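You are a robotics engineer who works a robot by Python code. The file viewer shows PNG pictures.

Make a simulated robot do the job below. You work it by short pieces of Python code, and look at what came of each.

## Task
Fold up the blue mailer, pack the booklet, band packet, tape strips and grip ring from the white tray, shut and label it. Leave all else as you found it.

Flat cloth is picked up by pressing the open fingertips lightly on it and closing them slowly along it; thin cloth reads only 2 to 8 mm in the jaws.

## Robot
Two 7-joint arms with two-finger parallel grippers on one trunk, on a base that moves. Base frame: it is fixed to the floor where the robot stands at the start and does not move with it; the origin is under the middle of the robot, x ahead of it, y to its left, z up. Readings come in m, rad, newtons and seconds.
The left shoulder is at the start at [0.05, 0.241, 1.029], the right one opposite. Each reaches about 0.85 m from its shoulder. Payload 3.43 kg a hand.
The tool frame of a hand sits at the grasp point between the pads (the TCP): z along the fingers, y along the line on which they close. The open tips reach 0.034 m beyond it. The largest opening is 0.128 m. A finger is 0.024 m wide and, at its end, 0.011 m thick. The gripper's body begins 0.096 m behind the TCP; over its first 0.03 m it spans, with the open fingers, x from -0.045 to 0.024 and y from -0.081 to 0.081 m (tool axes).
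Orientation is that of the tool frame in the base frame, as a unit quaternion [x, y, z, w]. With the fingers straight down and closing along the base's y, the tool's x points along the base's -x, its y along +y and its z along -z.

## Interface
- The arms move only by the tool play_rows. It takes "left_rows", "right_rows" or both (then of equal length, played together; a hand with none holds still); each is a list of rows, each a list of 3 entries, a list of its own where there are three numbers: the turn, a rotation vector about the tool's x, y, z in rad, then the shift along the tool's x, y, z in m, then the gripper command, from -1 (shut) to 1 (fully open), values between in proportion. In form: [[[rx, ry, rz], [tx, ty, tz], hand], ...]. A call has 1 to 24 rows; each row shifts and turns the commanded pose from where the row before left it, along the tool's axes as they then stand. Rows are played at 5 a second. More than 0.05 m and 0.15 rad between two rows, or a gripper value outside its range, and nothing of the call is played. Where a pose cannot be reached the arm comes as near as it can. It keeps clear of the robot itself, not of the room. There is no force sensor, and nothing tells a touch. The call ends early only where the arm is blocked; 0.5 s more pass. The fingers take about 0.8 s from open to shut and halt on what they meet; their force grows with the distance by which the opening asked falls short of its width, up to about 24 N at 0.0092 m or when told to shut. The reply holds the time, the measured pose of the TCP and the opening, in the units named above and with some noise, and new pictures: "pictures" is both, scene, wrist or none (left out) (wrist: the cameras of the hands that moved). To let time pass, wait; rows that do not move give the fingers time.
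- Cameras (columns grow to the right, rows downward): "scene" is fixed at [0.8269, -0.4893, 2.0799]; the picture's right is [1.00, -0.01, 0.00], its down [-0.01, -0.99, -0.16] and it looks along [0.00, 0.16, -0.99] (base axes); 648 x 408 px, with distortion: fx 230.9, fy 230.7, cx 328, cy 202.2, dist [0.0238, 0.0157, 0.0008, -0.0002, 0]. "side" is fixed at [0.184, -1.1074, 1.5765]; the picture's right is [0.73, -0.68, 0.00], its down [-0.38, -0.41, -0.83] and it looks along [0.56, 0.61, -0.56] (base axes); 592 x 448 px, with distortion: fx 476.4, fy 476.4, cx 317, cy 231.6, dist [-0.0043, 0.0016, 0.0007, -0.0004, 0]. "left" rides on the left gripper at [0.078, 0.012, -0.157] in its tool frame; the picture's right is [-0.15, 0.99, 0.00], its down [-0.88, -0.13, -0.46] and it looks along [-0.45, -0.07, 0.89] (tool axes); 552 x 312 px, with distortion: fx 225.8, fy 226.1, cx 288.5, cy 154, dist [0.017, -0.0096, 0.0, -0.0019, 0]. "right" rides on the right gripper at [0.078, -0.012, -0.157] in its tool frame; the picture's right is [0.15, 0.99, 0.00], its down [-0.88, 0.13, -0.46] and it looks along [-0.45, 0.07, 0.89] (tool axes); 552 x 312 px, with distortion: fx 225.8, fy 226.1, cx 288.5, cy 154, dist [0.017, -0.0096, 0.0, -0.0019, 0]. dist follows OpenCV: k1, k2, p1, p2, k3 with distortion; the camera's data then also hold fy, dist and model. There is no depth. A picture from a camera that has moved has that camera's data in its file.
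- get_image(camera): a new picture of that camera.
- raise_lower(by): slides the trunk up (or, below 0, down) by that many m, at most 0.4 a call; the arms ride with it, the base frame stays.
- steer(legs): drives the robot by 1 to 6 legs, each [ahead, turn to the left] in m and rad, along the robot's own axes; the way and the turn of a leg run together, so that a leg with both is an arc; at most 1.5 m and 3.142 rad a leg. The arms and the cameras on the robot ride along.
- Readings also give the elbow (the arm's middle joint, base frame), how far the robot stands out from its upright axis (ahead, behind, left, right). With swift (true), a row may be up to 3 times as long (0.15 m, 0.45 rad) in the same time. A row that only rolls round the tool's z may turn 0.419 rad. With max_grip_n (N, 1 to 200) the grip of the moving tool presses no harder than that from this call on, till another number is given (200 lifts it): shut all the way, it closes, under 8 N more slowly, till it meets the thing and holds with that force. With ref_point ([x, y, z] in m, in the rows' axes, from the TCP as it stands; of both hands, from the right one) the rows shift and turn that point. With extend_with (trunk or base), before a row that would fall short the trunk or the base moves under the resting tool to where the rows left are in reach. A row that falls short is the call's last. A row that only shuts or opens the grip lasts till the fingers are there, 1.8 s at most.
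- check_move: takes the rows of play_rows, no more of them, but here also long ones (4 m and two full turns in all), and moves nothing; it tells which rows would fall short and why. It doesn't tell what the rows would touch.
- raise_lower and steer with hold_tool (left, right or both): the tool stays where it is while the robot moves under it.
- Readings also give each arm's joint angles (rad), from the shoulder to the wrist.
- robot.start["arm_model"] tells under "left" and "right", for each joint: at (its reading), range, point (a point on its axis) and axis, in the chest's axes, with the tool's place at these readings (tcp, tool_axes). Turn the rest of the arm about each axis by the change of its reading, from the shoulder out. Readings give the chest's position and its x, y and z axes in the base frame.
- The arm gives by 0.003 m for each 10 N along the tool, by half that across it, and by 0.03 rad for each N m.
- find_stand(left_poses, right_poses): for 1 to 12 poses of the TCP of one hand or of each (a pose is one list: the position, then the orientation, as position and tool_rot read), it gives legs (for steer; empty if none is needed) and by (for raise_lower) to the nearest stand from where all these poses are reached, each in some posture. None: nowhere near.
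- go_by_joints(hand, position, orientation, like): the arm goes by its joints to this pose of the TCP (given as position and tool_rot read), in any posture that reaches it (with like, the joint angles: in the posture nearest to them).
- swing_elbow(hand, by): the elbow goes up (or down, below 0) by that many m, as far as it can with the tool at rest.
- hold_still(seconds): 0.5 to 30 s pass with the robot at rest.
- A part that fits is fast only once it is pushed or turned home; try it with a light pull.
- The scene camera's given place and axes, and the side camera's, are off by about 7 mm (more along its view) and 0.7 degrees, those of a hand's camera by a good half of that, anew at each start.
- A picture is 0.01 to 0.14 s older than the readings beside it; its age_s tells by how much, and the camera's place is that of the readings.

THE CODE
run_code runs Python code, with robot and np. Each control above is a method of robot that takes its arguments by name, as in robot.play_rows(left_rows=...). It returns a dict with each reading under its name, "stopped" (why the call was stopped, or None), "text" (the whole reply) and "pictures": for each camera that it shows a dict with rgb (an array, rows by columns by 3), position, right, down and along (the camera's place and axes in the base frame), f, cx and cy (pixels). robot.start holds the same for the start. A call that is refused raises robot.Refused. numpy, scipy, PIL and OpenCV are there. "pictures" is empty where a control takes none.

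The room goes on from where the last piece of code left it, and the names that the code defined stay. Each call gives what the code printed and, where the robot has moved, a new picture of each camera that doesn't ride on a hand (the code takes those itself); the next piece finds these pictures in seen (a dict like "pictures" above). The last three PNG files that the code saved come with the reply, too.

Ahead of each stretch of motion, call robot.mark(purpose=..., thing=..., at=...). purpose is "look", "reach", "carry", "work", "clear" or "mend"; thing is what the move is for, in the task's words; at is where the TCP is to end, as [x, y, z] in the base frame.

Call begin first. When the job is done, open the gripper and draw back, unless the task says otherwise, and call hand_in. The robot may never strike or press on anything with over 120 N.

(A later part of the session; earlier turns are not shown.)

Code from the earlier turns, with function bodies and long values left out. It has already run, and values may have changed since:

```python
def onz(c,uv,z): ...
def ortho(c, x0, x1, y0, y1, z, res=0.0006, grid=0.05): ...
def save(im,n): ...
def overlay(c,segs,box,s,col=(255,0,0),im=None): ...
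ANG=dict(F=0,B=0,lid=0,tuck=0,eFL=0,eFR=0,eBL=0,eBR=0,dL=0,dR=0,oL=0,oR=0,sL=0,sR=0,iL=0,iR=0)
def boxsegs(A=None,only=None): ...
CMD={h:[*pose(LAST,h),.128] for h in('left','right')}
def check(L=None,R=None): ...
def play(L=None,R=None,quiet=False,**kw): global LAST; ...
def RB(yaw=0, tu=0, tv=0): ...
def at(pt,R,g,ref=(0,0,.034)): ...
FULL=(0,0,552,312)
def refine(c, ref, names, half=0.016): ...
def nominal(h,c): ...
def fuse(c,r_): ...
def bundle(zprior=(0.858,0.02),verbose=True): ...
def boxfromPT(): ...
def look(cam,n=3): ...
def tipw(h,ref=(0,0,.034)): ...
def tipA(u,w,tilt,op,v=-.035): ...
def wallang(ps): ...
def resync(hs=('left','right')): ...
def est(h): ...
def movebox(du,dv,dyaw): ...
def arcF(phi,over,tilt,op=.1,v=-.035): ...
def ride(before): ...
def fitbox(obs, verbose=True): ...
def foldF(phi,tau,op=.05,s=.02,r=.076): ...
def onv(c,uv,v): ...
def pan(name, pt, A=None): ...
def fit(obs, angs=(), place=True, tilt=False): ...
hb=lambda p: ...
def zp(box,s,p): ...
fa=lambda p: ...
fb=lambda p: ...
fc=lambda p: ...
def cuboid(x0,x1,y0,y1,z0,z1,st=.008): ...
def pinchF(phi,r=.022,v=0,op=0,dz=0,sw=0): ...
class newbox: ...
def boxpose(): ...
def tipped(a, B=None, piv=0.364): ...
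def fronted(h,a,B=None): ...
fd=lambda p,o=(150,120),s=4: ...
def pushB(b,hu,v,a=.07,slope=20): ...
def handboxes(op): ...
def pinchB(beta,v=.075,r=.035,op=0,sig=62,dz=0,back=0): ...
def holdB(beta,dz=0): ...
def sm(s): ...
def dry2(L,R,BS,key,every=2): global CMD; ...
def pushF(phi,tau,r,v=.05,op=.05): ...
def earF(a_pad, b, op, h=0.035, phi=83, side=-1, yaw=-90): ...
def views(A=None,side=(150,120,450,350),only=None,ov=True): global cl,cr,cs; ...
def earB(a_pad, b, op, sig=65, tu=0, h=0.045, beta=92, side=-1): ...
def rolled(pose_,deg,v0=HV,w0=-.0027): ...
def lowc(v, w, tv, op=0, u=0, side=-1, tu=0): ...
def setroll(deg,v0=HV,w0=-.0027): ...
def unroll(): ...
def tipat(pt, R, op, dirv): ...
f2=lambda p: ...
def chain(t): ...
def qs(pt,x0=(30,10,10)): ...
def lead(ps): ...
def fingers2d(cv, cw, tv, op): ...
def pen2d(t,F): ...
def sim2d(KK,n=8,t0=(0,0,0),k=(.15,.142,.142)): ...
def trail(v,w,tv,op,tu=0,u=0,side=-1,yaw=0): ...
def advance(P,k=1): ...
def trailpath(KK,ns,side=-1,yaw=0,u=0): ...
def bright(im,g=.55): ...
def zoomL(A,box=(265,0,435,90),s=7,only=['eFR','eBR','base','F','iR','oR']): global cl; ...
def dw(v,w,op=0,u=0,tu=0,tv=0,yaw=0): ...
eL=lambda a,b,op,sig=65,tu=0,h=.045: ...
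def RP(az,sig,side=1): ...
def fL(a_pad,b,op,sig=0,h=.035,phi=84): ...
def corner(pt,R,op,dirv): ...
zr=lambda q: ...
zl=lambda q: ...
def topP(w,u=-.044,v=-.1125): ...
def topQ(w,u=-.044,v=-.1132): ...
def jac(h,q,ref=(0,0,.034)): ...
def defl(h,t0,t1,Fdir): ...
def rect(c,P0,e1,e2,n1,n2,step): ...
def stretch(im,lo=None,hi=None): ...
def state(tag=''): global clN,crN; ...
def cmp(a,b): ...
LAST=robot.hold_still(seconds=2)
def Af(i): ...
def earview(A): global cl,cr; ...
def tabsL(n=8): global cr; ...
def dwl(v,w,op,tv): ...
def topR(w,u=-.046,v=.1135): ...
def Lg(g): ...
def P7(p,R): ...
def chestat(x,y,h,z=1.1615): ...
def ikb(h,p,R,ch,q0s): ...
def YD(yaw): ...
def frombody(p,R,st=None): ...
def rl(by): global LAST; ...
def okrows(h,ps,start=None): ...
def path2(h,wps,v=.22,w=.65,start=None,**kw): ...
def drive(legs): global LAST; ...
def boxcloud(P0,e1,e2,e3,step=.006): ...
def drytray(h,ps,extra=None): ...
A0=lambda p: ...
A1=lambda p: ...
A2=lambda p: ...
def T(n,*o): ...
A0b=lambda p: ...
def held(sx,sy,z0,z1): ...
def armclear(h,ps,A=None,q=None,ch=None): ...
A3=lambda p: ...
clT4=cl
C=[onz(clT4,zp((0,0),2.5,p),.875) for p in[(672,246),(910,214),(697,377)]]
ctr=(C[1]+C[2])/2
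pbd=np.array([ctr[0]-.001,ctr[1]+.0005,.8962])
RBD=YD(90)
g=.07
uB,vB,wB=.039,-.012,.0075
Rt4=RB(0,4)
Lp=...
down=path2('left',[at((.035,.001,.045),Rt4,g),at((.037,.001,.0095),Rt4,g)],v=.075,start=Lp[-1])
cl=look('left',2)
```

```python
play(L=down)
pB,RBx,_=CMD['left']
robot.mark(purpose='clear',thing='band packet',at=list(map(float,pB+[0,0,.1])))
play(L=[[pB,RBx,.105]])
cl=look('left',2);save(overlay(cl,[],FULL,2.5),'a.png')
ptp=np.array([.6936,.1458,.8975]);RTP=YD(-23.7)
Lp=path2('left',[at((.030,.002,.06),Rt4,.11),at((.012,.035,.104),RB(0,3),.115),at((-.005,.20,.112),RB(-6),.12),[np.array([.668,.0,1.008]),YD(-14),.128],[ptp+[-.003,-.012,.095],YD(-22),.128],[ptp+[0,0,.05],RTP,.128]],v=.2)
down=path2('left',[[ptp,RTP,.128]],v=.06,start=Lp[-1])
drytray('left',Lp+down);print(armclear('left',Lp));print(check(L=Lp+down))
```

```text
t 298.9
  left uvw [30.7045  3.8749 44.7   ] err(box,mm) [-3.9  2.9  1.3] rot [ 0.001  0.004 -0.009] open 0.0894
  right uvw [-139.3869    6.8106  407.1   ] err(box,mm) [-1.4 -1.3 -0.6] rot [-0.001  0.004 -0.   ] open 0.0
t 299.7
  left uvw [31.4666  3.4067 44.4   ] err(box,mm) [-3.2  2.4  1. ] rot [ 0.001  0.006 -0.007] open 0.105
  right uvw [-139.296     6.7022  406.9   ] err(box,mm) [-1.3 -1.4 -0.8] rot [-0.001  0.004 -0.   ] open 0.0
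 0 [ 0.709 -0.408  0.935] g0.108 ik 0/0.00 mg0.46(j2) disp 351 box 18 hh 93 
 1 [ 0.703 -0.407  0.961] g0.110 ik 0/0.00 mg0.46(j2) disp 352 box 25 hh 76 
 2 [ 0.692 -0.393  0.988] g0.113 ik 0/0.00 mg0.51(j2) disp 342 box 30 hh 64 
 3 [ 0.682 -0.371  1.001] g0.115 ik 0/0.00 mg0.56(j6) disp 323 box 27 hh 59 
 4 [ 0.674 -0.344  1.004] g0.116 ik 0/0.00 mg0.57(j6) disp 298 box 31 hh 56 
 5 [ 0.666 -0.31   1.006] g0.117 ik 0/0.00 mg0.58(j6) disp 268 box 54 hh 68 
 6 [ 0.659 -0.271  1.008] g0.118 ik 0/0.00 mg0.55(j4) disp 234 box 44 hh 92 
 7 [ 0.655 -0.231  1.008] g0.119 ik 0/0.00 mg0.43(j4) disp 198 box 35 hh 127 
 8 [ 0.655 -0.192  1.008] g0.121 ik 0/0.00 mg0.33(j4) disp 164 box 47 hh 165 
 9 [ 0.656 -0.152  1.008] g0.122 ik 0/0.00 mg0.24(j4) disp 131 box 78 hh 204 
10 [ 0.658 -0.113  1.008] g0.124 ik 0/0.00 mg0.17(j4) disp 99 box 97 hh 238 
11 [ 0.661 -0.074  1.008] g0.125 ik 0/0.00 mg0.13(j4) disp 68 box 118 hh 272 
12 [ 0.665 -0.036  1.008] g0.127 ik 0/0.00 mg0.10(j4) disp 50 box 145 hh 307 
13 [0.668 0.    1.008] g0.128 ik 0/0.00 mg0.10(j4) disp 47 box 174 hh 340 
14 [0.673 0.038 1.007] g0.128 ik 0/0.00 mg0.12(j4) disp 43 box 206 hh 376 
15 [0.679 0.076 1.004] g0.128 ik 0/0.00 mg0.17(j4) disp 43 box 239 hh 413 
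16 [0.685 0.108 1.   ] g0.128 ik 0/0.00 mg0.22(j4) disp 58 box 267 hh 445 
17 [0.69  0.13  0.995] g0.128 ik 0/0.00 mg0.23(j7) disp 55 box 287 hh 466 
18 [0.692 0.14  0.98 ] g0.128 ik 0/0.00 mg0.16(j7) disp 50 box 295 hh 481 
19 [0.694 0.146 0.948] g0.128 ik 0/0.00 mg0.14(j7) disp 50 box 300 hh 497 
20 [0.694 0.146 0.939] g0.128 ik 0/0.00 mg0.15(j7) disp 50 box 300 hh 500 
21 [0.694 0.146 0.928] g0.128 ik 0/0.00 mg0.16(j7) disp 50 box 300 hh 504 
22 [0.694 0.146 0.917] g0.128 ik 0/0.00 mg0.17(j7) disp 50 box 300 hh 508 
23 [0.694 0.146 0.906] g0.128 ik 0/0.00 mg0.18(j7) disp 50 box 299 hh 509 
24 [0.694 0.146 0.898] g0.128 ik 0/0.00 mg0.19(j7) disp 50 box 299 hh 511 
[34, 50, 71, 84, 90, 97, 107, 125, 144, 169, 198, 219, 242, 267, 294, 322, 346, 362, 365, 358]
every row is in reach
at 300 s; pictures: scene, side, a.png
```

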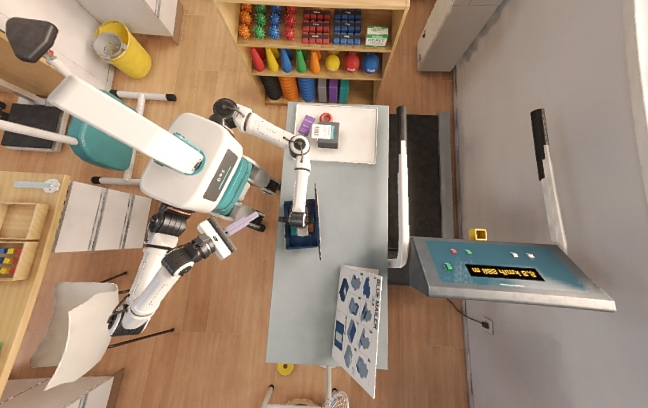

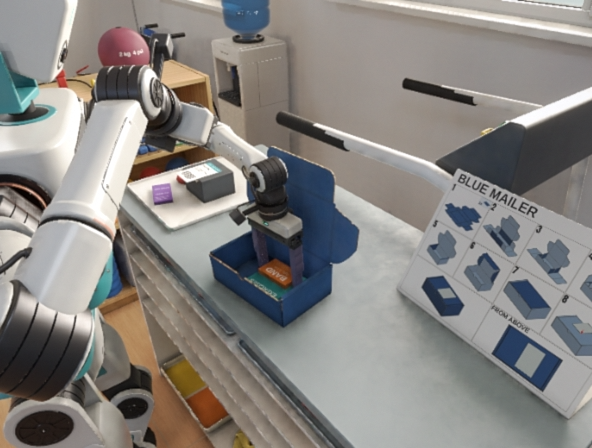

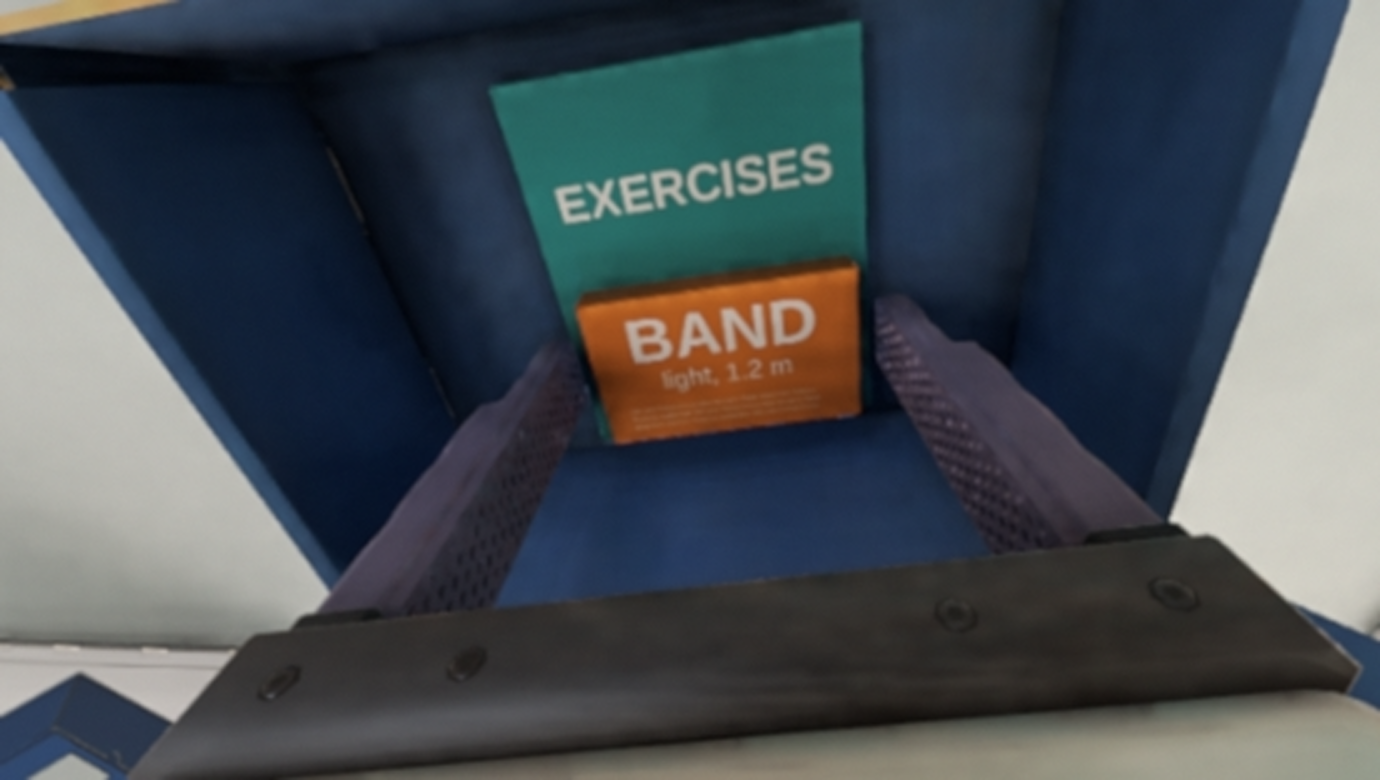

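```python
Lp=path2('left',[at((.028,.002,.06),Rt4,.11),at((.010,.035,.104),RB(0,3),.115),at((.005,.20,.112),RB(-6),.12),[np.array([.69,.0,1.012]),YD(-14),.128],[ptp+[-.002,-.014,.092],YD(-22),.128],[ptp+[0,0,.045],RTP,.128]],v=.2)
robot.mark(purpose='reach',thing='tape strips',at=list(map(float,ptp)))
play(L=Lp);print(LAST['left_position'])
cl=look('left',3);clT5=cl
save(overlay(cl,[],FULL,2.5),'a.png')
save(ortho(cl,.60,.88,.0,.28,.874,res=.0003,grid=.02),'b.png')
```

```text
t 304.9
  left uvw [ 66.2674 556.0767  81.8   ] err(box,mm) [1.1 2.2 1.6] rot [ 0.     0.002 -0.005] open 0.1264
  right uvw [-139.2051    6.5939  406.9   ] err(box,mm) [-1.3 -1.5 -0.8] rot [-0.001  0.004 -0.   ] open 0.0
[0.6945, 0.1481, 0.9441]
at 305 s; pictures: scene, side, a.png, b.png
```

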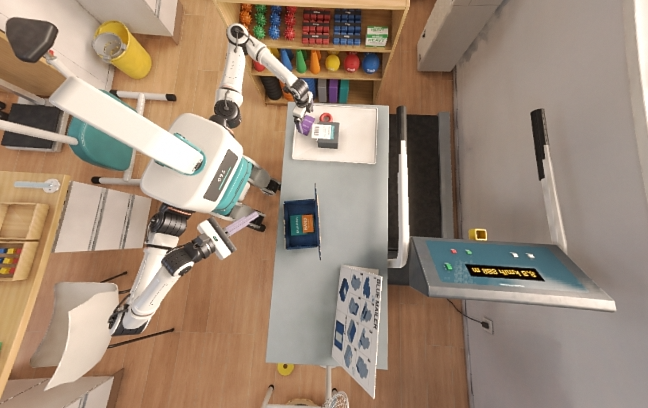

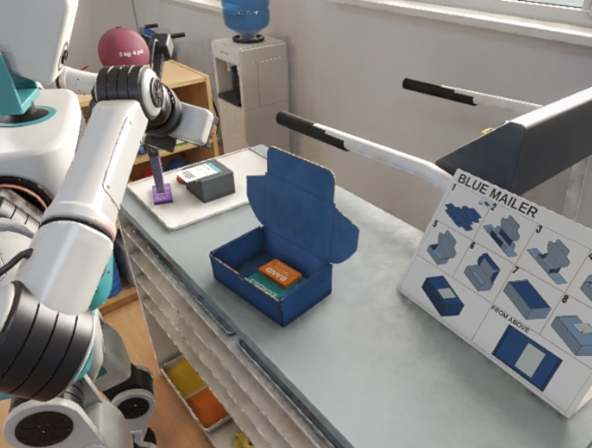

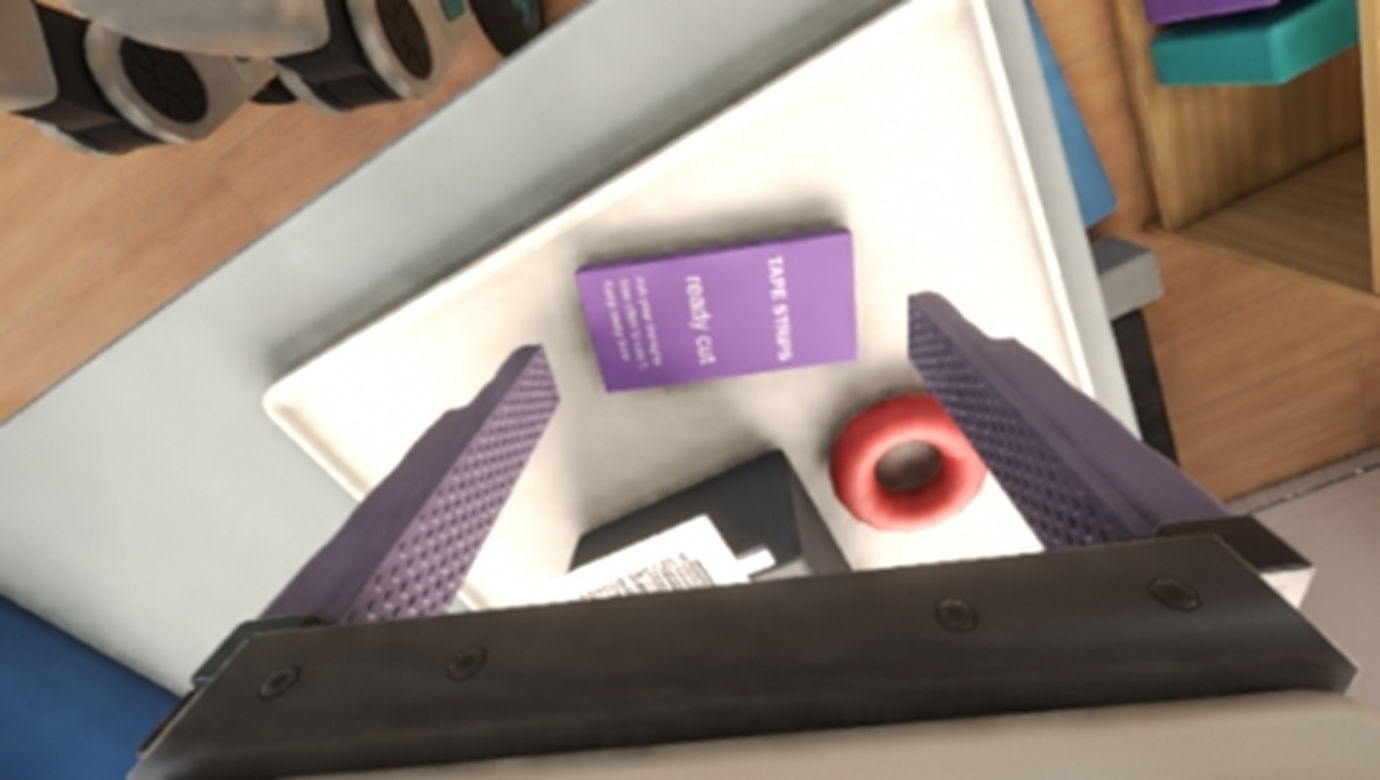

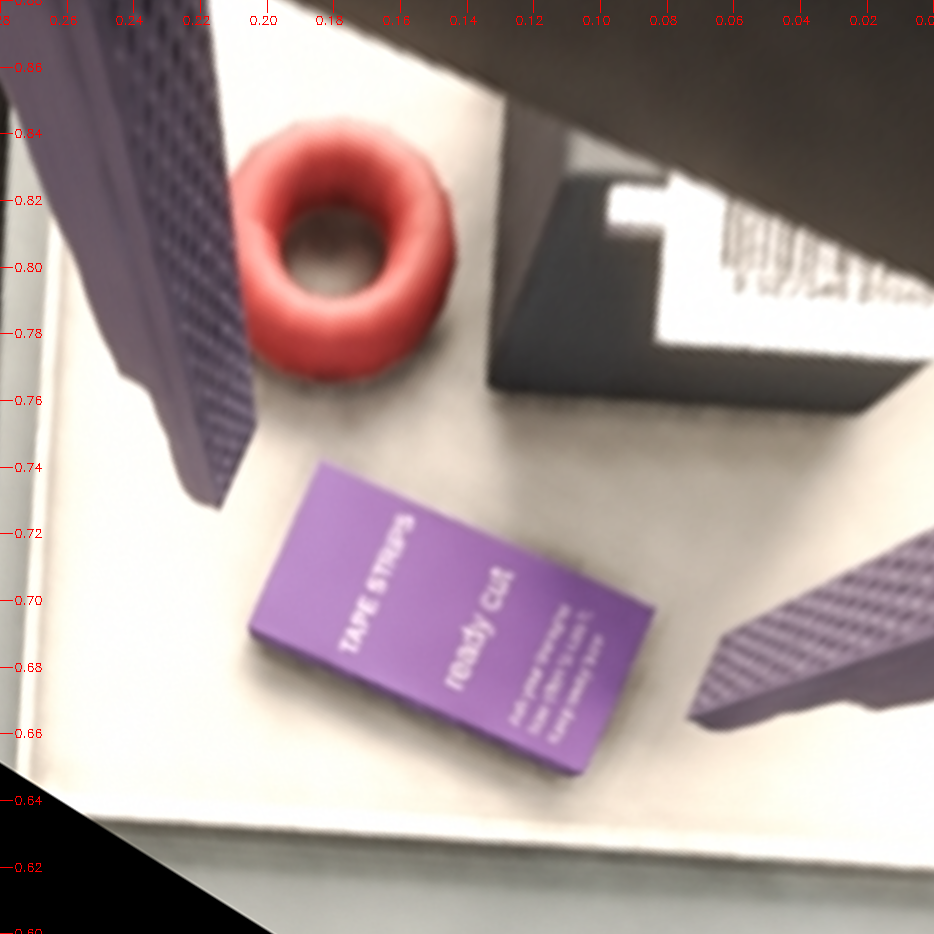

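```python
ptp=np.array([.6938,.1432,.8975])
Lp=[[ptp+[0,0,z],RTP,.128] for z in(.037,.027,.017,.008,.002,0)]
play(L=Lp);print(LAST['left_position'])
assert LAST['left_position'][2]<.902
play(L=[[ptp,RTP,.09]],max_grip_n=12)
cl=look('left',2);clT6=cl
save(overlay(cl,[],FULL,2.5),'a.png')
g=.09
Lp=path2('left',[[ptp+[-.002,0,.04],RTP,g],[ptp+[-.018,-.02,.108],YD(-21),g],[np.array([.685,.0,1.014]),YD(-12),g],at((-.005,.20,.114),RB(-5),g),at((-.018,.06,.108),RB(0),g),at((-.021,.002,.092),RB(0),g)],v=.2)
down=path2('left',[at((-.021,0,.045),RB(.4),g),at((-.021,0,.008),RB(.4),g)],v=.075,start=Lp[-1])
drytray('left',Lp+down,held(.055,.109,.023,.035));print(len(Lp),armclear('left',Lp+down))
```

```text
t 306.4
  left uvw [ 65.4867 554.037   37.9   ] err(box,mm) [0.3 2.8 2.7] rot [ 0.     0.002 -0.005] open 0.1264
  right uvw [-139.1963    6.6935  406.9   ] err(box,mm) [-1.2 -1.4 -0.8] rot [-0.001  0.004 -0.   ] open 0.0
[0.6939, 0.146, 0.9002]
t 307.7
  left uvw [ 65.4045 554.245   37.7   ] err(box,mm) [0.3 3.  2.5] rot [ 0.     0.002 -0.005] open 0.1085
  right uvw [-139.296     6.7022  406.9   ] err(box,mm) [-1.3 -1.4 -0.8] rot [-0.001  0.004 -0.   ] open 0.0
 0 [0.693 0.143 0.926] g0.090 ik 0/0.00 mg0.17(j7) disp 44 box 301 hh 504 held: box 333 disp 38
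 1 [0.689 0.142 0.956] g0.090 ik 0/0.00 mg0.17(j7) disp 48 box 301 hh 494 held: box 324 disp 22
 2 [0.68  0.133 0.991] g0.090 ik 0/0.00 mg0.21(j7) disp 58 box 296 hh 473 held: box 312 disp 32
 3 [0.676 0.12  1.006] g0.090 ik 0/0.00 mg0.21(j4) disp 62 box 287 hh 456 held: box 299 disp 42
 4 [0.678 0.094 1.01 ] g0.090 ik 0/0.00 mg0.18(j4) disp 50 box 261 hh 432 held: box 272 disp 41
 5 [0.682 0.054 1.013] g0.090 ik 0/0.00 mg0.17(j4) disp 46 box 222 hh 396 held: box 232 disp 40
 6 [0.685 0.01  1.014] g0.090 ik 0/0.00 mg0.17(j4) disp 46 box 181 hh 355 held: box 189 disp 41
 7 [ 0.683 -0.029  1.014] g0.090 ik 0/0.00 mg0.17(j4) disp 49 box 147 hh 319 held: box 152 disp 45
 8 [ 0.678 -0.069  1.013] g0.090 ik 0/0.00 mg0.18(j4) disp 73 box 117 hh 282 held: box 117 disp 68
 9 [ 0.67  -0.109  1.013] g0.090 ik 0/0.00 mg0.21(j4) disp 106 box 96 hh 245 held: box 87 disp 97
10 [ 0.661 -0.148  1.012] g0.090 ik 0/0.00 mg0.25(j4) disp 139 box 82 hh 208 held: box 69 disp 132
11 [ 0.656 -0.187  1.011] g0.090 ik 0/0.00 mg0.32(j4) disp 174 box 64 hh 168 held: box 62 disp 167
12 [ 0.654 -0.225  1.01 ] g0.090 ik 0/0.00 mg0.42(j4) disp 207 box 39 hh 132 held: box 38 disp 201
13 [ 0.654 -0.261  1.009] g0.090 ik 0/0.00 mg0.52(j4) disp 239 box 36 hh 100 held: box 35 disp 234
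14 [ 0.654 -0.295  1.008] g0.090 ik 0/0.00 mg0.58(j6) disp 271 box 50 hh 74 held: box 34 disp 266
15 [ 0.654 -0.327  1.006] g0.090 ik 0/0.00 mg0.59(j6) disp 301 box 36 hh 56 held: box 32 disp 296
16 [ 0.654 -0.356  1.004] g0.090 ik 0/0.00 mg0.59(j6) disp 329 box 31 hh 45 held: box 30 disp 324
17 [ 0.655 -0.384  0.998] g0.090 ik 0/0.00 mg0.52(j2) disp 355 box 36 hh 44 held: box 36 disp 350
18 [ 0.656 -0.411  0.988] g0.090 ik 0/0.00 mg0.44(j2) disp 379 box 50 hh 43 held: box 36 disp 376
19 [ 0.656 -0.412  0.978] g0.090 ik 0/0.00 mg0.43(j2) disp 378 box 48 hh 43 held: box 32 disp 376
20 [ 0.656 -0.413  0.967] g0.090 ik 0/0.00 mg0.43(j2) disp 377 box 47 hh 46 held: box 31 disp 377
21 [ 0.656 -0.413  0.953] g0.090 ik 0/0.00 mg0.43(j2) disp 374 box 46 hh 52 held: box 30 disp 377
22 [ 0.656 -0.413  0.939] g0.090 ik 0/0.00 mg0.43(j2) disp 370 box 43 hh 60 held: box 29 disp 378
23 [ 0.656 -0.413  0.926] g0.090 ik 0/0.00 mg0.42(j2) disp 367 box 30 hh 68 held: box 28 disp 378
24 [ 0.656 -0.413  0.914] g0.090 ik 0/0.00 mg0.42(j2) disp 364 box 18 hh 75 held: box 17 disp 378
25 [ 0.656 -0.413  0.904] g0.090 ik 0/0.00 mg0.42(j2) disp 362 box 8 hh 82 held: box 7 disp 378
19 [349, 358, 365, 361, 340, 308, 274, 245, 221, 198, 171, 147, 128, 112, 103, 100, 97, 93, 87, 81, 75, 68, 62, 58, 55, 54]
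at 308 s; pictures: scene, side, a.png
```

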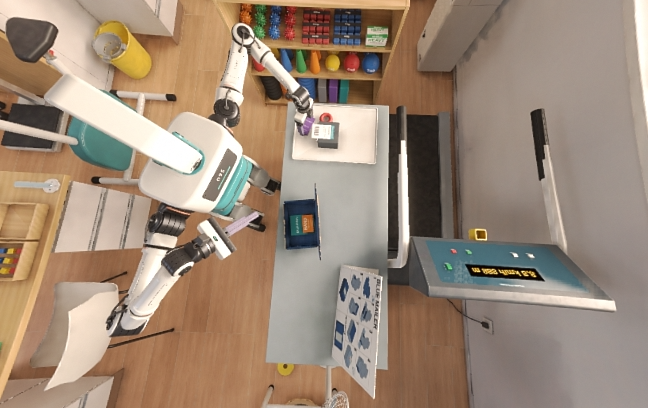

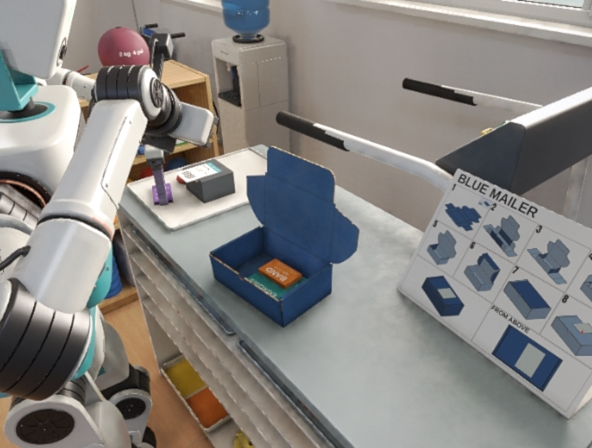

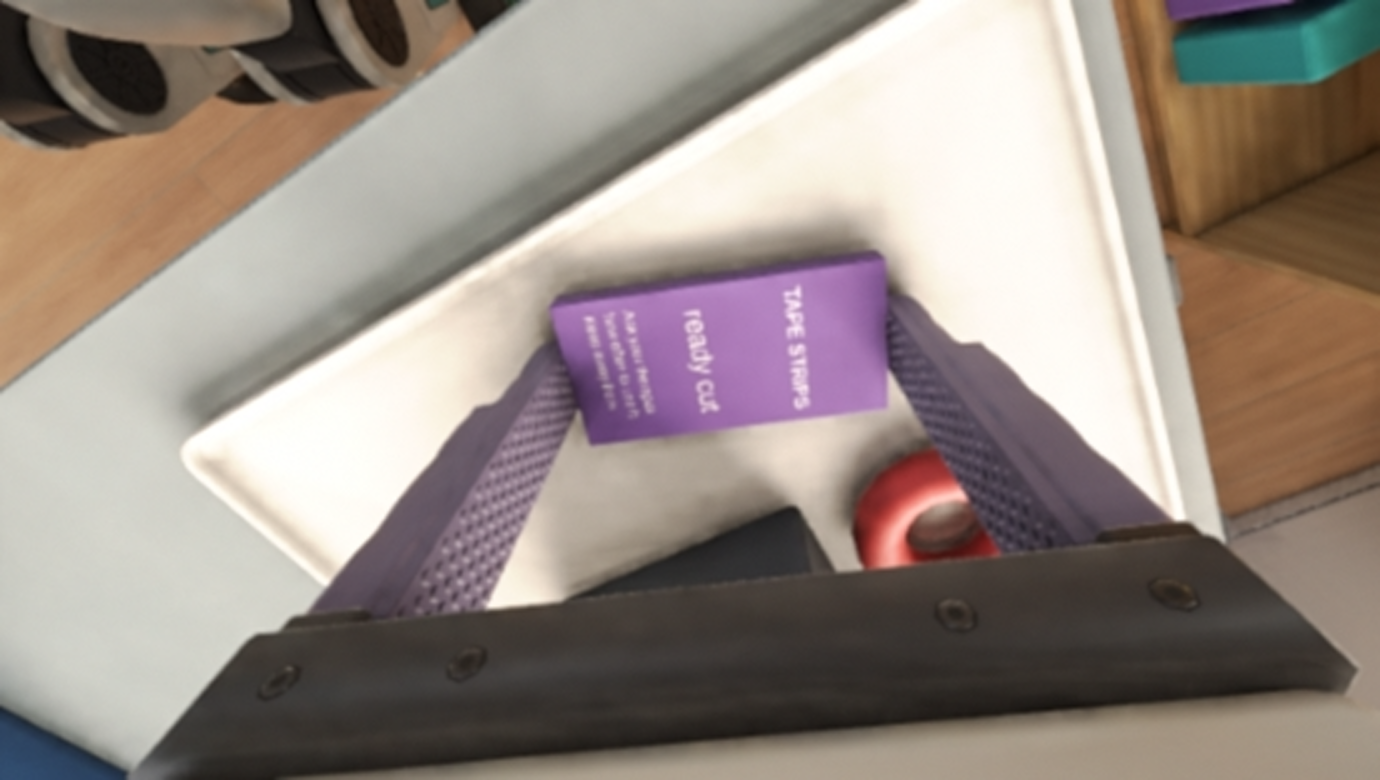

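```python
Lp=path2('left',[[ptp+[-.008,0,.04],RTP,g],[ptp+[-.02,-.015,.108],YD(-21),g],[np.array([.685,.0,1.016]),YD(-12),g],at((-.005,.20,.116),RB(-5),g),at((-.018,.06,.108),RB(0),g),at((-.021,.002,.088),RB(0),g)],v=.19)
robot.mark(purpose='carry',thing='tape strips',at=list(map(float,down[-1][0])))
play(L=Lp)
cl=look('left',2);save(overlay(cl,boxsegs(ANG),FULL,2.5),'a.png')
```

```text
t 312.2
  left uvw [-24.1932   2.8557 122.5   ] err(box,mm) [-3.2  0.9  0.5] rot [ 0.002 -0.002 -0.007] open 0.1083
  right uvw [-139.2872    6.8018  407.    ] err(box,mm) [-1.3 -1.3 -0.7] rot [-0.001  0.004 -0.   ] open 0.0
at 312 s; pictures: scene, side, a.png
```

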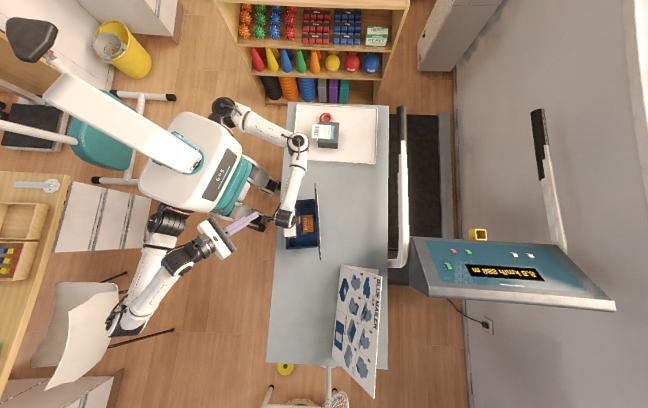

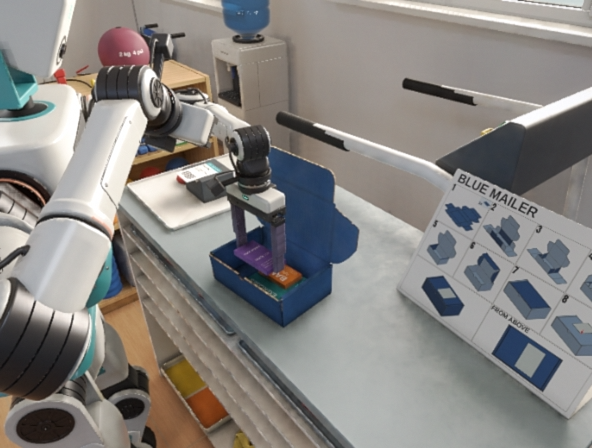

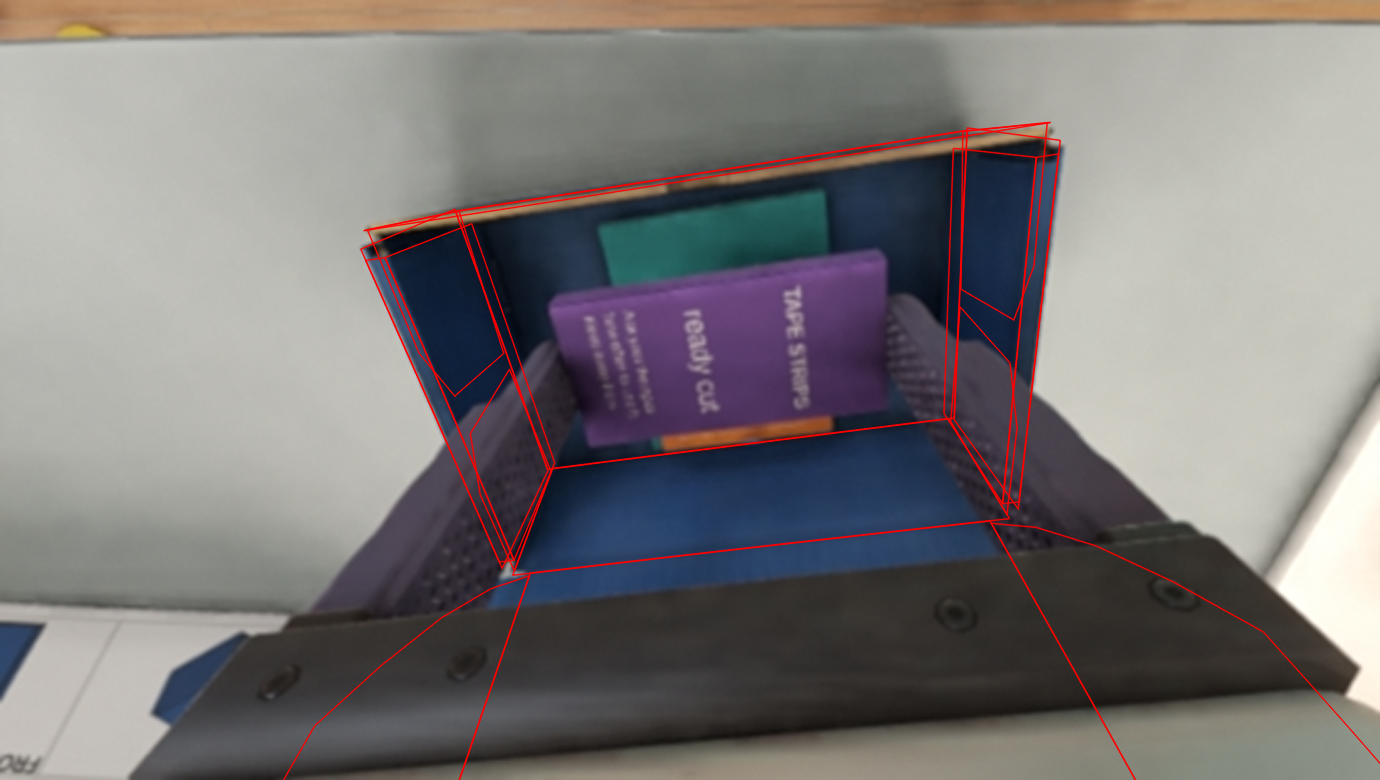

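```python
down=path2('left',[at((-.0215,0,.045),RB(.4),g),at((-.0215,0,.0085),RB(.4),g)],v=.075)
play(L=down)
pB,RBx,_=CMD['left']
play(L=[[pB,RBx,.122]])
cl=look('left',2);save(overlay(cl,[],FULL,2.5),'a.png')
prg=np.array([.802,.1795,.8975]);RRG=YD(82)
Lp=path2('left',[at((-.021,.002,.06),RB(0),.122),at((-.018,.035,.104),RB(0),.12),at((-.01,.20,.114),RB(10),.112),[np.array([.72,.0,1.014]),YD(42),.104],[prg+[-.008,-.018,.106],YD(76),.1],[prg+[0,0,.05],RRG,.1]],v=.2)
drytray('left',Lp);print(armclear('left',Lp));print(check(L=Lp))
```

```text
t 313.8
  left uvw [-22.0103   2.5644  43.7   ] err(box,mm) [-0.5  2.6  1.2] rot [ 0.002 -0.002 -0.004] open 0.1084
  right uvw [-139.296     6.7022  407.    ] err(box,mm) [-1.3 -1.4 -0.7] rot [-0.001  0.004 -0.   ] open 0.0
t 314.6
  left uvw [-24.0724   1.9417  43.4   ] err(box,mm) [-2.6  1.9  0.9] rot [ 0.002  0.    -0.004] open 0.1226
  right uvw [-139.296     6.7022  406.9   ] err(box,mm) [-1.3 -1.4 -0.8] rot [-0.001  0.004 -0.   ] open 0.0
 0 [ 0.656 -0.413  0.934] g0.122 ik 0/0.00 mg0.44(j2) disp 360 box 33 hh 63 
 1 [ 0.656 -0.411  0.96 ] g0.122 ik 0/0.00 mg0.44(j2) disp 360 box 36 hh 49 
 2 [ 0.656 -0.395  0.989] g0.121 ik 0/0.00 mg0.49(j2) disp 349 box 26 hh 44 
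 3 [ 0.656 -0.372  1.001] g0.120 ik 0/0.00 mg0.56(j2) disp 329 box 28 hh 46 
 4 [ 0.655 -0.344  1.005] g0.118 ik 0/0.00 mg0.59(j6) disp 305 box 33 hh 50 
 5 [ 0.653 -0.31   1.007] g0.116 ik 0/0.00 mg0.59(j6) disp 276 box 54 hh 64 
 6 [ 0.651 -0.272  1.009] g0.115 ik 0/0.00 mg0.55(j4) disp 244 box 43 hh 88 
 7 [ 0.65  -0.233  1.01 ] g0.113 ik 0/0.00 mg0.43(j4) disp 213 box 36 hh 118 
 8 [ 0.65  -0.195  1.011] g0.111 ik 0/0.00 mg0.33(j4) disp 186 box 50 hh 148 
 9 [ 0.657 -0.157  1.012] g0.110 ik 0/0.00 mg0.26(j4) disp 159 box 56 hh 179 
10 [ 0.669 -0.119  1.013] g0.109 ik 0/0.00 mg0.22(j4) disp 127 box 66 hh 211 
11 [ 0.685 -0.082  1.013] g0.107 ik 0/0.00 mg0.22(j4) disp 96 box 92 hh 244 
12 [ 0.701 -0.045  1.014] g0.106 ik 0/0.00 mg0.24(j4) disp 70 box 124 hh 279 
13 [ 0.716 -0.01   1.014] g0.104 ik 0/0.00 mg0.28(j4) disp 54 box 158 hh 314 
14 [0.73  0.025 1.014] g0.103 ik 0/0.00 mg0.33(j4) disp 43 box 196 hh 349 
15 [0.747 0.062 1.013] g0.103 ik 0/0.00 mg0.36(j6) disp 40 box 228 hh 388 
16 [0.763 0.096 1.011] g0.102 ik 0/0.00 mg0.37(j6) disp 38 box 251 hh 427 
17 [0.777 0.125 1.009] g0.101 ik 0/0.00 mg0.39(j6) disp 36 box 275 hh 462 
18 [0.788 0.148 1.006] g0.101 ik 0/0.00 mg0.41(j6) disp 33 box 296 hh 486 
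19 [0.795 0.163 1.003] g0.100 ik 0/0.00 mg0.43(j6) disp 33 box 311 hh 501 
20 [0.799 0.173 0.981] g0.100 ik 0/0.00 mg0.51(j6) disp 28 box 317 hh 515 
21 [0.802 0.18  0.948] g0.100 ik 0/0.00 mg0.61(j6) disp 36 box 318 hh 529 
[58, 69, 84, 93, 97, 102, 111, 127, 146, 167, 190, 211, 231, 253, 279, 307, 335, 361, 380, 393, 394, 389]
every row is in reach
at 315 s; pictures: scene, side, a.png
```

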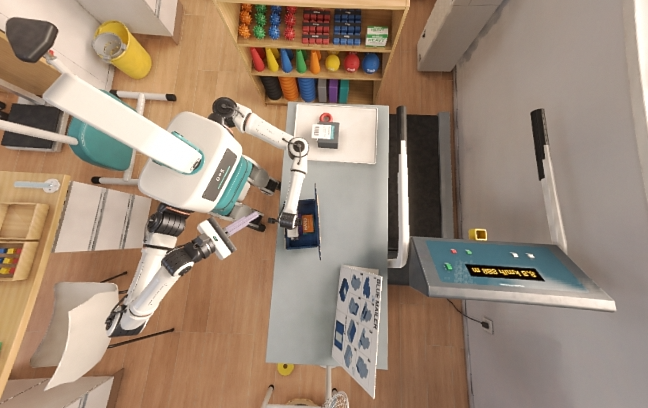

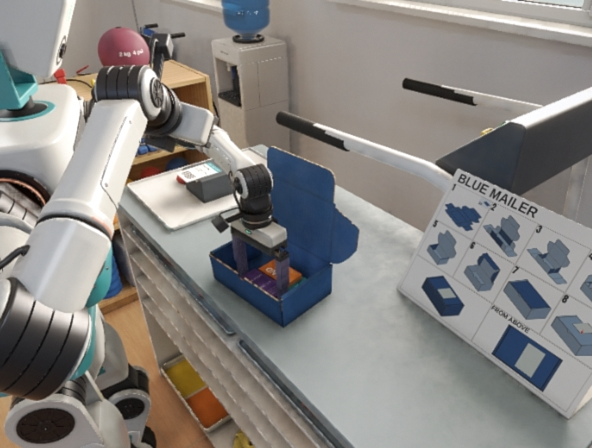

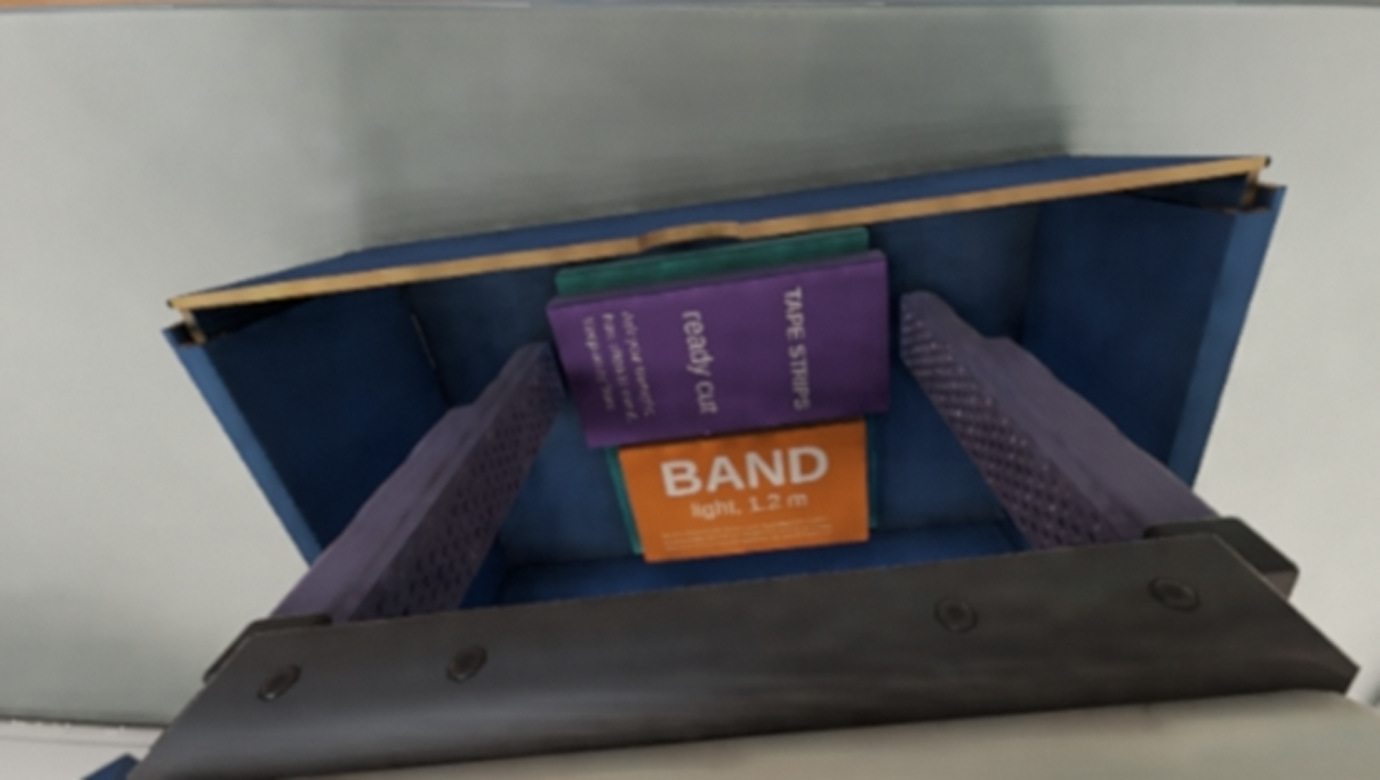

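```python
robot.mark(purpose='reach',thing='grip ring',at=list(map(float,prg)))
play(L=Lp);print(LAST['left_position'])
cl=look('left',3);clT7=cl
save(overlay(cl,[],FULL,2.5),'a.png')
save(ortho(cl,.70,.92,.06,.28,.875,res=.00025,grid=.02),'b.png')
```

```text
t 319.8
  left uvw [177.4175 580.4822  86.8   ] err(box,mm) [1.3 2.5 1.6] rot [ 0.002  0.001 -0.006] open 0.0994
  right uvw [-139.3047    6.6026  406.9   ] err(box,mm) [-1.4 -1.5 -0.8] rot [-0.001  0.004 -0.   ] open 0.0
[0.8031, 0.1821, 0.9491]
at 320 s; pictures: scene, side, a.png, b.png
```

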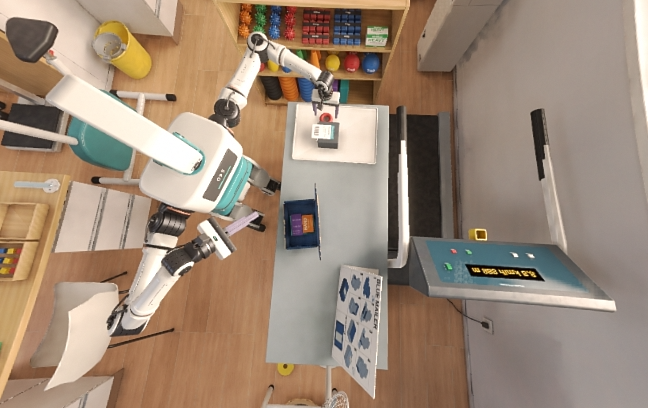

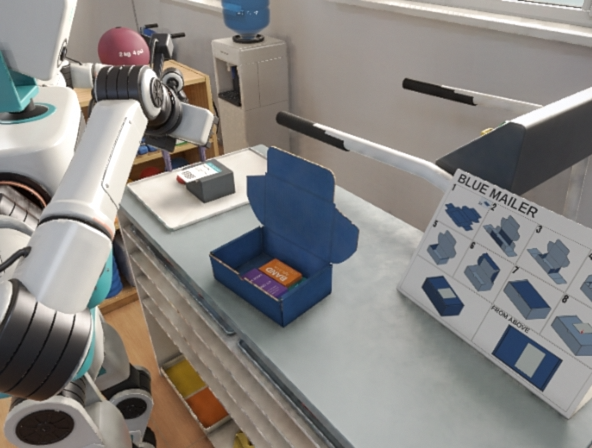

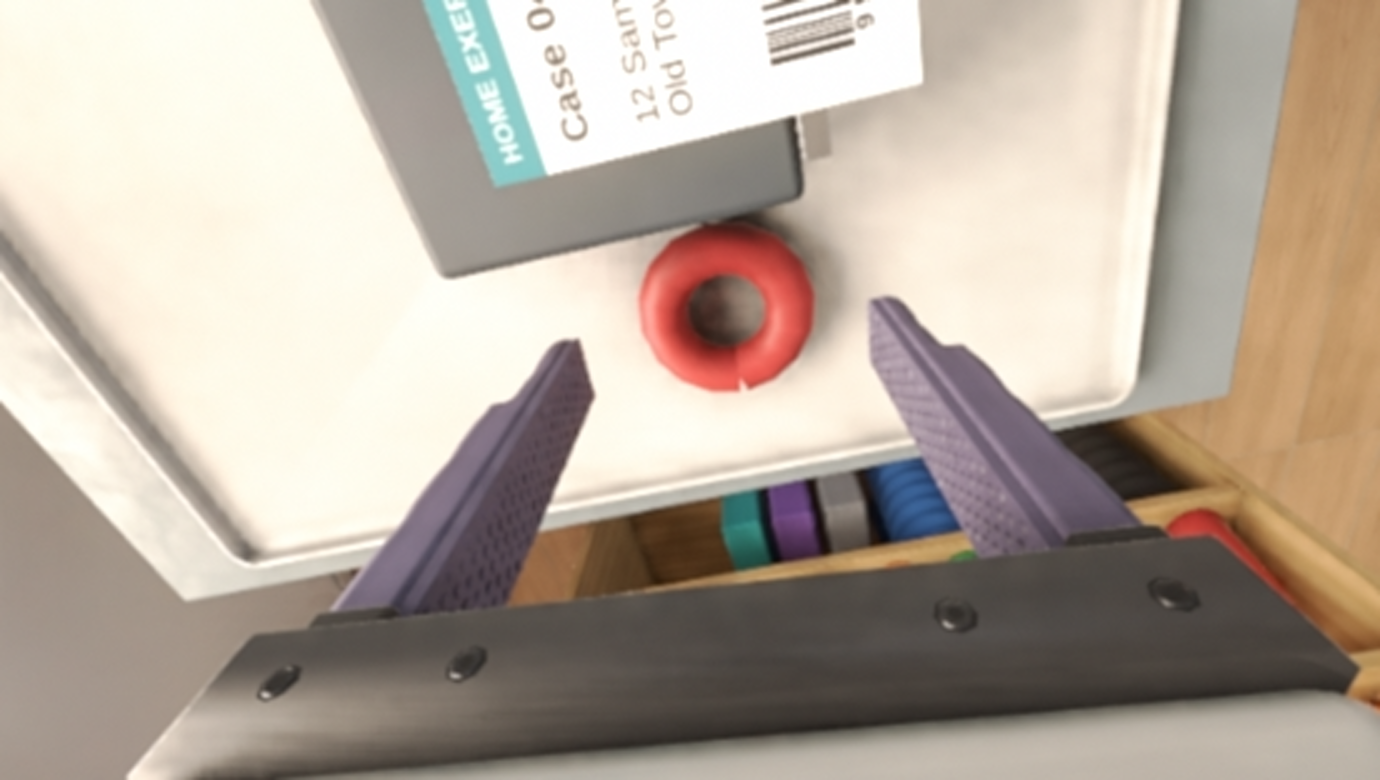

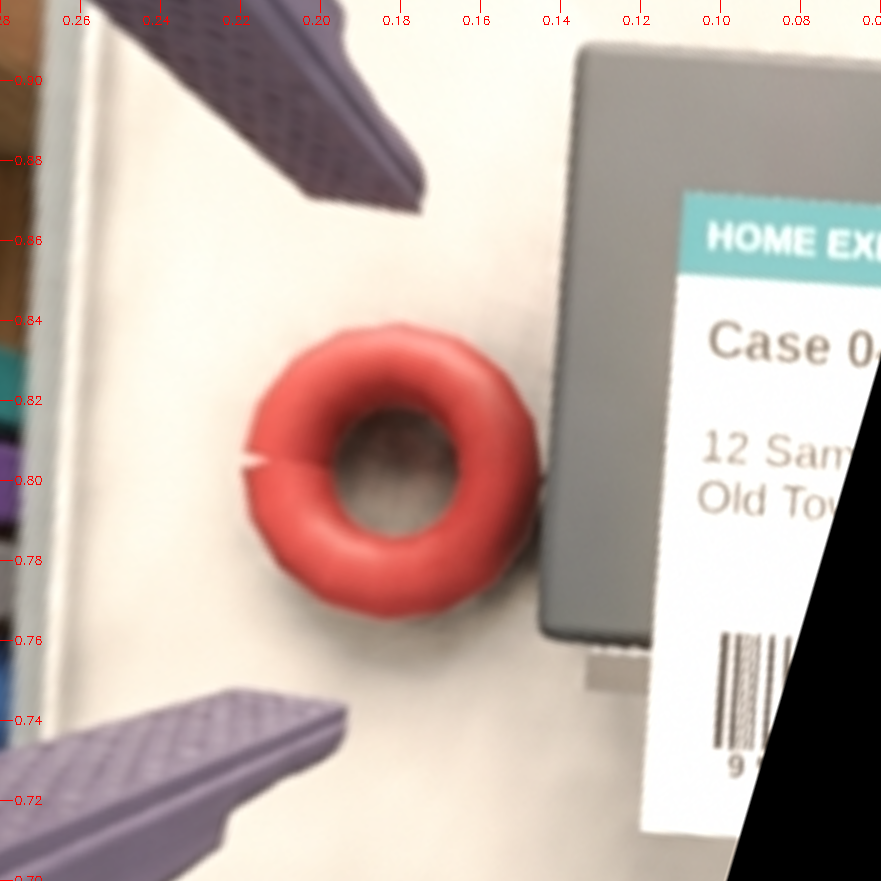

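```python
prg=np.array([.8015,.1795,.8968])
Lp=[[prg+[0,0,z],RRG,.096] for z in(.042,.031,.020,.010,.003,0)]
play(L=Lp);print(LAST['left_position'])
assert LAST['left_position'][2]<.902
play(L=[[prg,RRG,.055]],max_grip_n=12)
cl=look('left',2);clT8=cl
save(overlay(cl,[],FULL,2.5),'a.png')
g=.055
Lp=path2('left',[[prg+[0,.008,.04],RRG,g],[prg+[-.004,.002,.112],YD(79),g],[np.array([.765,.10,1.018]),YD(62),g],[np.array([.715,-.02,1.016]),YD(40),g],at((-.01,.20,.116),RB(10),g),at((.002,.06,.108),RB(1),g),at((.010,.002,.088),RB(0),g)],v=.19)
down=path2('left',[at((.012,0,.05),RB(0),g),at((.012,0,.0195),RB(0),g)],v=.075,start=Lp[-1])
drytray('left',Lp+down,held(.074,.074,.015,.035));print(len(Lp),armclear('left',Lp+down))
```

```text
t 321.4
  left uvw [175.3765 578.9543  37.2   ] err(box,mm) [-0.2  0.9  2.7] rot [ 0.     0.003 -0.006] open 0.0965
  right uvw [-139.4043    6.6113  406.9   ] err(box,mm) [-1.5 -1.5 -0.8] rot [-0.001  0.004 -0.   ] open 0.0
[0.8012, 0.1804, 0.8995]
t 323.0
  left uvw [175.4761 578.9456  37.3   ] err(box,mm) [-0.1  0.9  2.8] rot [ 0.002  0.001 -0.006] open 0.0732
  right uvw [-139.296     6.7022  406.9   ] err(box,mm) [-1.3 -1.4 -0.8] rot [-0.001  0.004 -0.   ] open 0.0
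 0 [0.802 0.186 0.923] g0.055 ik 0/0.00 mg0.66(j6) disp 44 box 323 hh 541 held: box 396 disp 20
 1 [0.801 0.187 0.95 ] g0.055 ik 0/0.00 mg0.59(j6) disp 45 box 326 hh 535 held: box 391 disp 21
 2 [0.8   0.185 0.984] g0.055 ik 0/0.00 mg0.49(j6) disp 44 box 330 hh 526 held: box 384 disp 21
 3 [0.798 0.182 1.008] g0.055 ik 0/0.00 mg0.43(j6) disp 52 box 332 hh 519 held: box 379 disp 37
 4 [0.791 0.167 1.013] g0.055 ik 0/0.00 mg0.43(j6) disp 45 box 317 hh 503 held: box 360 disp 39
 5 [0.778 0.133 1.017] g0.055 ik 0/0.00 mg0.42(j6) disp 44 box 285 hh 468 held: box 320 disp 43
 6 [0.764 0.097 1.018] g0.055 ik 0/0.00 mg0.38(j6) disp 45 box 254 hh 428 held: box 280 disp 44
 7 [0.75  0.065 1.018] g0.055 ik 0/0.00 mg0.32(j6) disp 45 box 231 hh 392 held: box 246 disp 44
 8 [0.736 0.032 1.017] g0.055 ik 0/0.00 mg0.27(j6) disp 44 box 206 hh 356 held: box 212 disp 43
 9 [ 0.722 -0.002  1.016] g0.055 ik 0/0.00 mg0.24(j6) disp 48 box 168 hh 321 held: box 179 disp 42
10 [ 0.708 -0.038  1.016] g0.055 ik 0/0.00 mg0.26(j6) disp 66 box 133 hh 287 held: box 150 disp 50
11 [ 0.692 -0.073  1.015] g0.055 ik 0/0.00 mg0.24(j4) disp 95 box 107 hh 252 held: box 126 disp 76
12 [ 0.676 -0.108  1.015] g0.055 ik 0/0.00 mg0.23(j4) disp 128 box 89 hh 220 held: box 105 disp 105
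13 [ 0.663 -0.143  1.014] g0.055 ik 0/0.00 mg0.25(j4) disp 159 box 73 hh 190 held: box 78 disp 138
14 [ 0.653 -0.178  1.013] g0.055 ik 0/0.00 mg0.29(j4) disp 189 box 72 hh 161 held: box 57 disp 170
15 [ 0.65  -0.211  1.012] g0.055 ik 0/0.00 mg0.37(j4) disp 216 box 60 hh 135 held: box 52 disp 200
16 [ 0.652 -0.244  1.011] g0.055 ik 0/0.00 mg0.46(j4) disp 243 box 40 hh 109 held: box 38 disp 229
17 [ 0.657 -0.275  1.01 ] g0.055 ik 0/0.00 mg0.57(j6) disp 269 box 37 hh 86 held: box 36 disp 257
18 [ 0.663 -0.305  1.008] g0.055 ik 0/0.00 mg0.58(j6) disp 294 box 39 hh 70 held: box 34 disp 285
19 [ 0.67  -0.334  1.006] g0.055 ik 0/0.00 mg0.58(j6) disp 319 box 33 hh 61 held: box 32 disp 311
20 [ 0.675 -0.36   1.003] g0.055 ik 0/0.00 mg0.57(j6) disp 340 box 36 hh 57 held: box 36 disp 337
21 [ 0.681 -0.385  0.995] g0.055 ik 0/0.00 mg0.54(j2) disp 358 box 41 hh 65 held: box 39 disp 360
22 [ 0.687 -0.409  0.984] g0.055 ik 0/0.00 mg0.46(j2) disp 374 box 37 hh 74 held: box 34 disp 383
23 [ 0.688 -0.409  0.975] g0.055 ik 0/0.00 mg0.46(j2) disp 371 box 35 hh 75 held: box 33 disp 384
24 [ 0.688 -0.41   0.963] g0.055 ik 0/0.00 mg0.45(j2) disp 368 box 34 hh 78 held: box 31 disp 384
25 [ 0.689 -0.411  0.95 ] g0.055 ik 0/0.00 mg0.45(j2) disp 364 box 32 hh 83 held: box 30 disp 385
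26 [ 0.689 -0.411  0.937] g0.055 ik 0/0.00 mg0.45(j2) disp 360 box 31 hh 89 held: box 28 disp 385
27 [ 0.689 -0.411  0.926] g0.055 ik 0/0.00 mg0.45(j2) disp 358 box 29 hh 95 held: box 27 disp 385
28 [ 0.689 -0.411  0.916] g0.055 ik 0/0.00 mg0.45(j2) disp 355 box 20 hh 101 held: box 19 disp 385
23 [388, 397, 406, 412, 401, 371, 340, 313, 286, 260, 236, 216, 196, 175, 156, 139, 122, 107, 95, 88, 83, 75, 67, 60, 53, 46, 40, 36, 34]
at 323 s; pictures: scene, side, a.png
```

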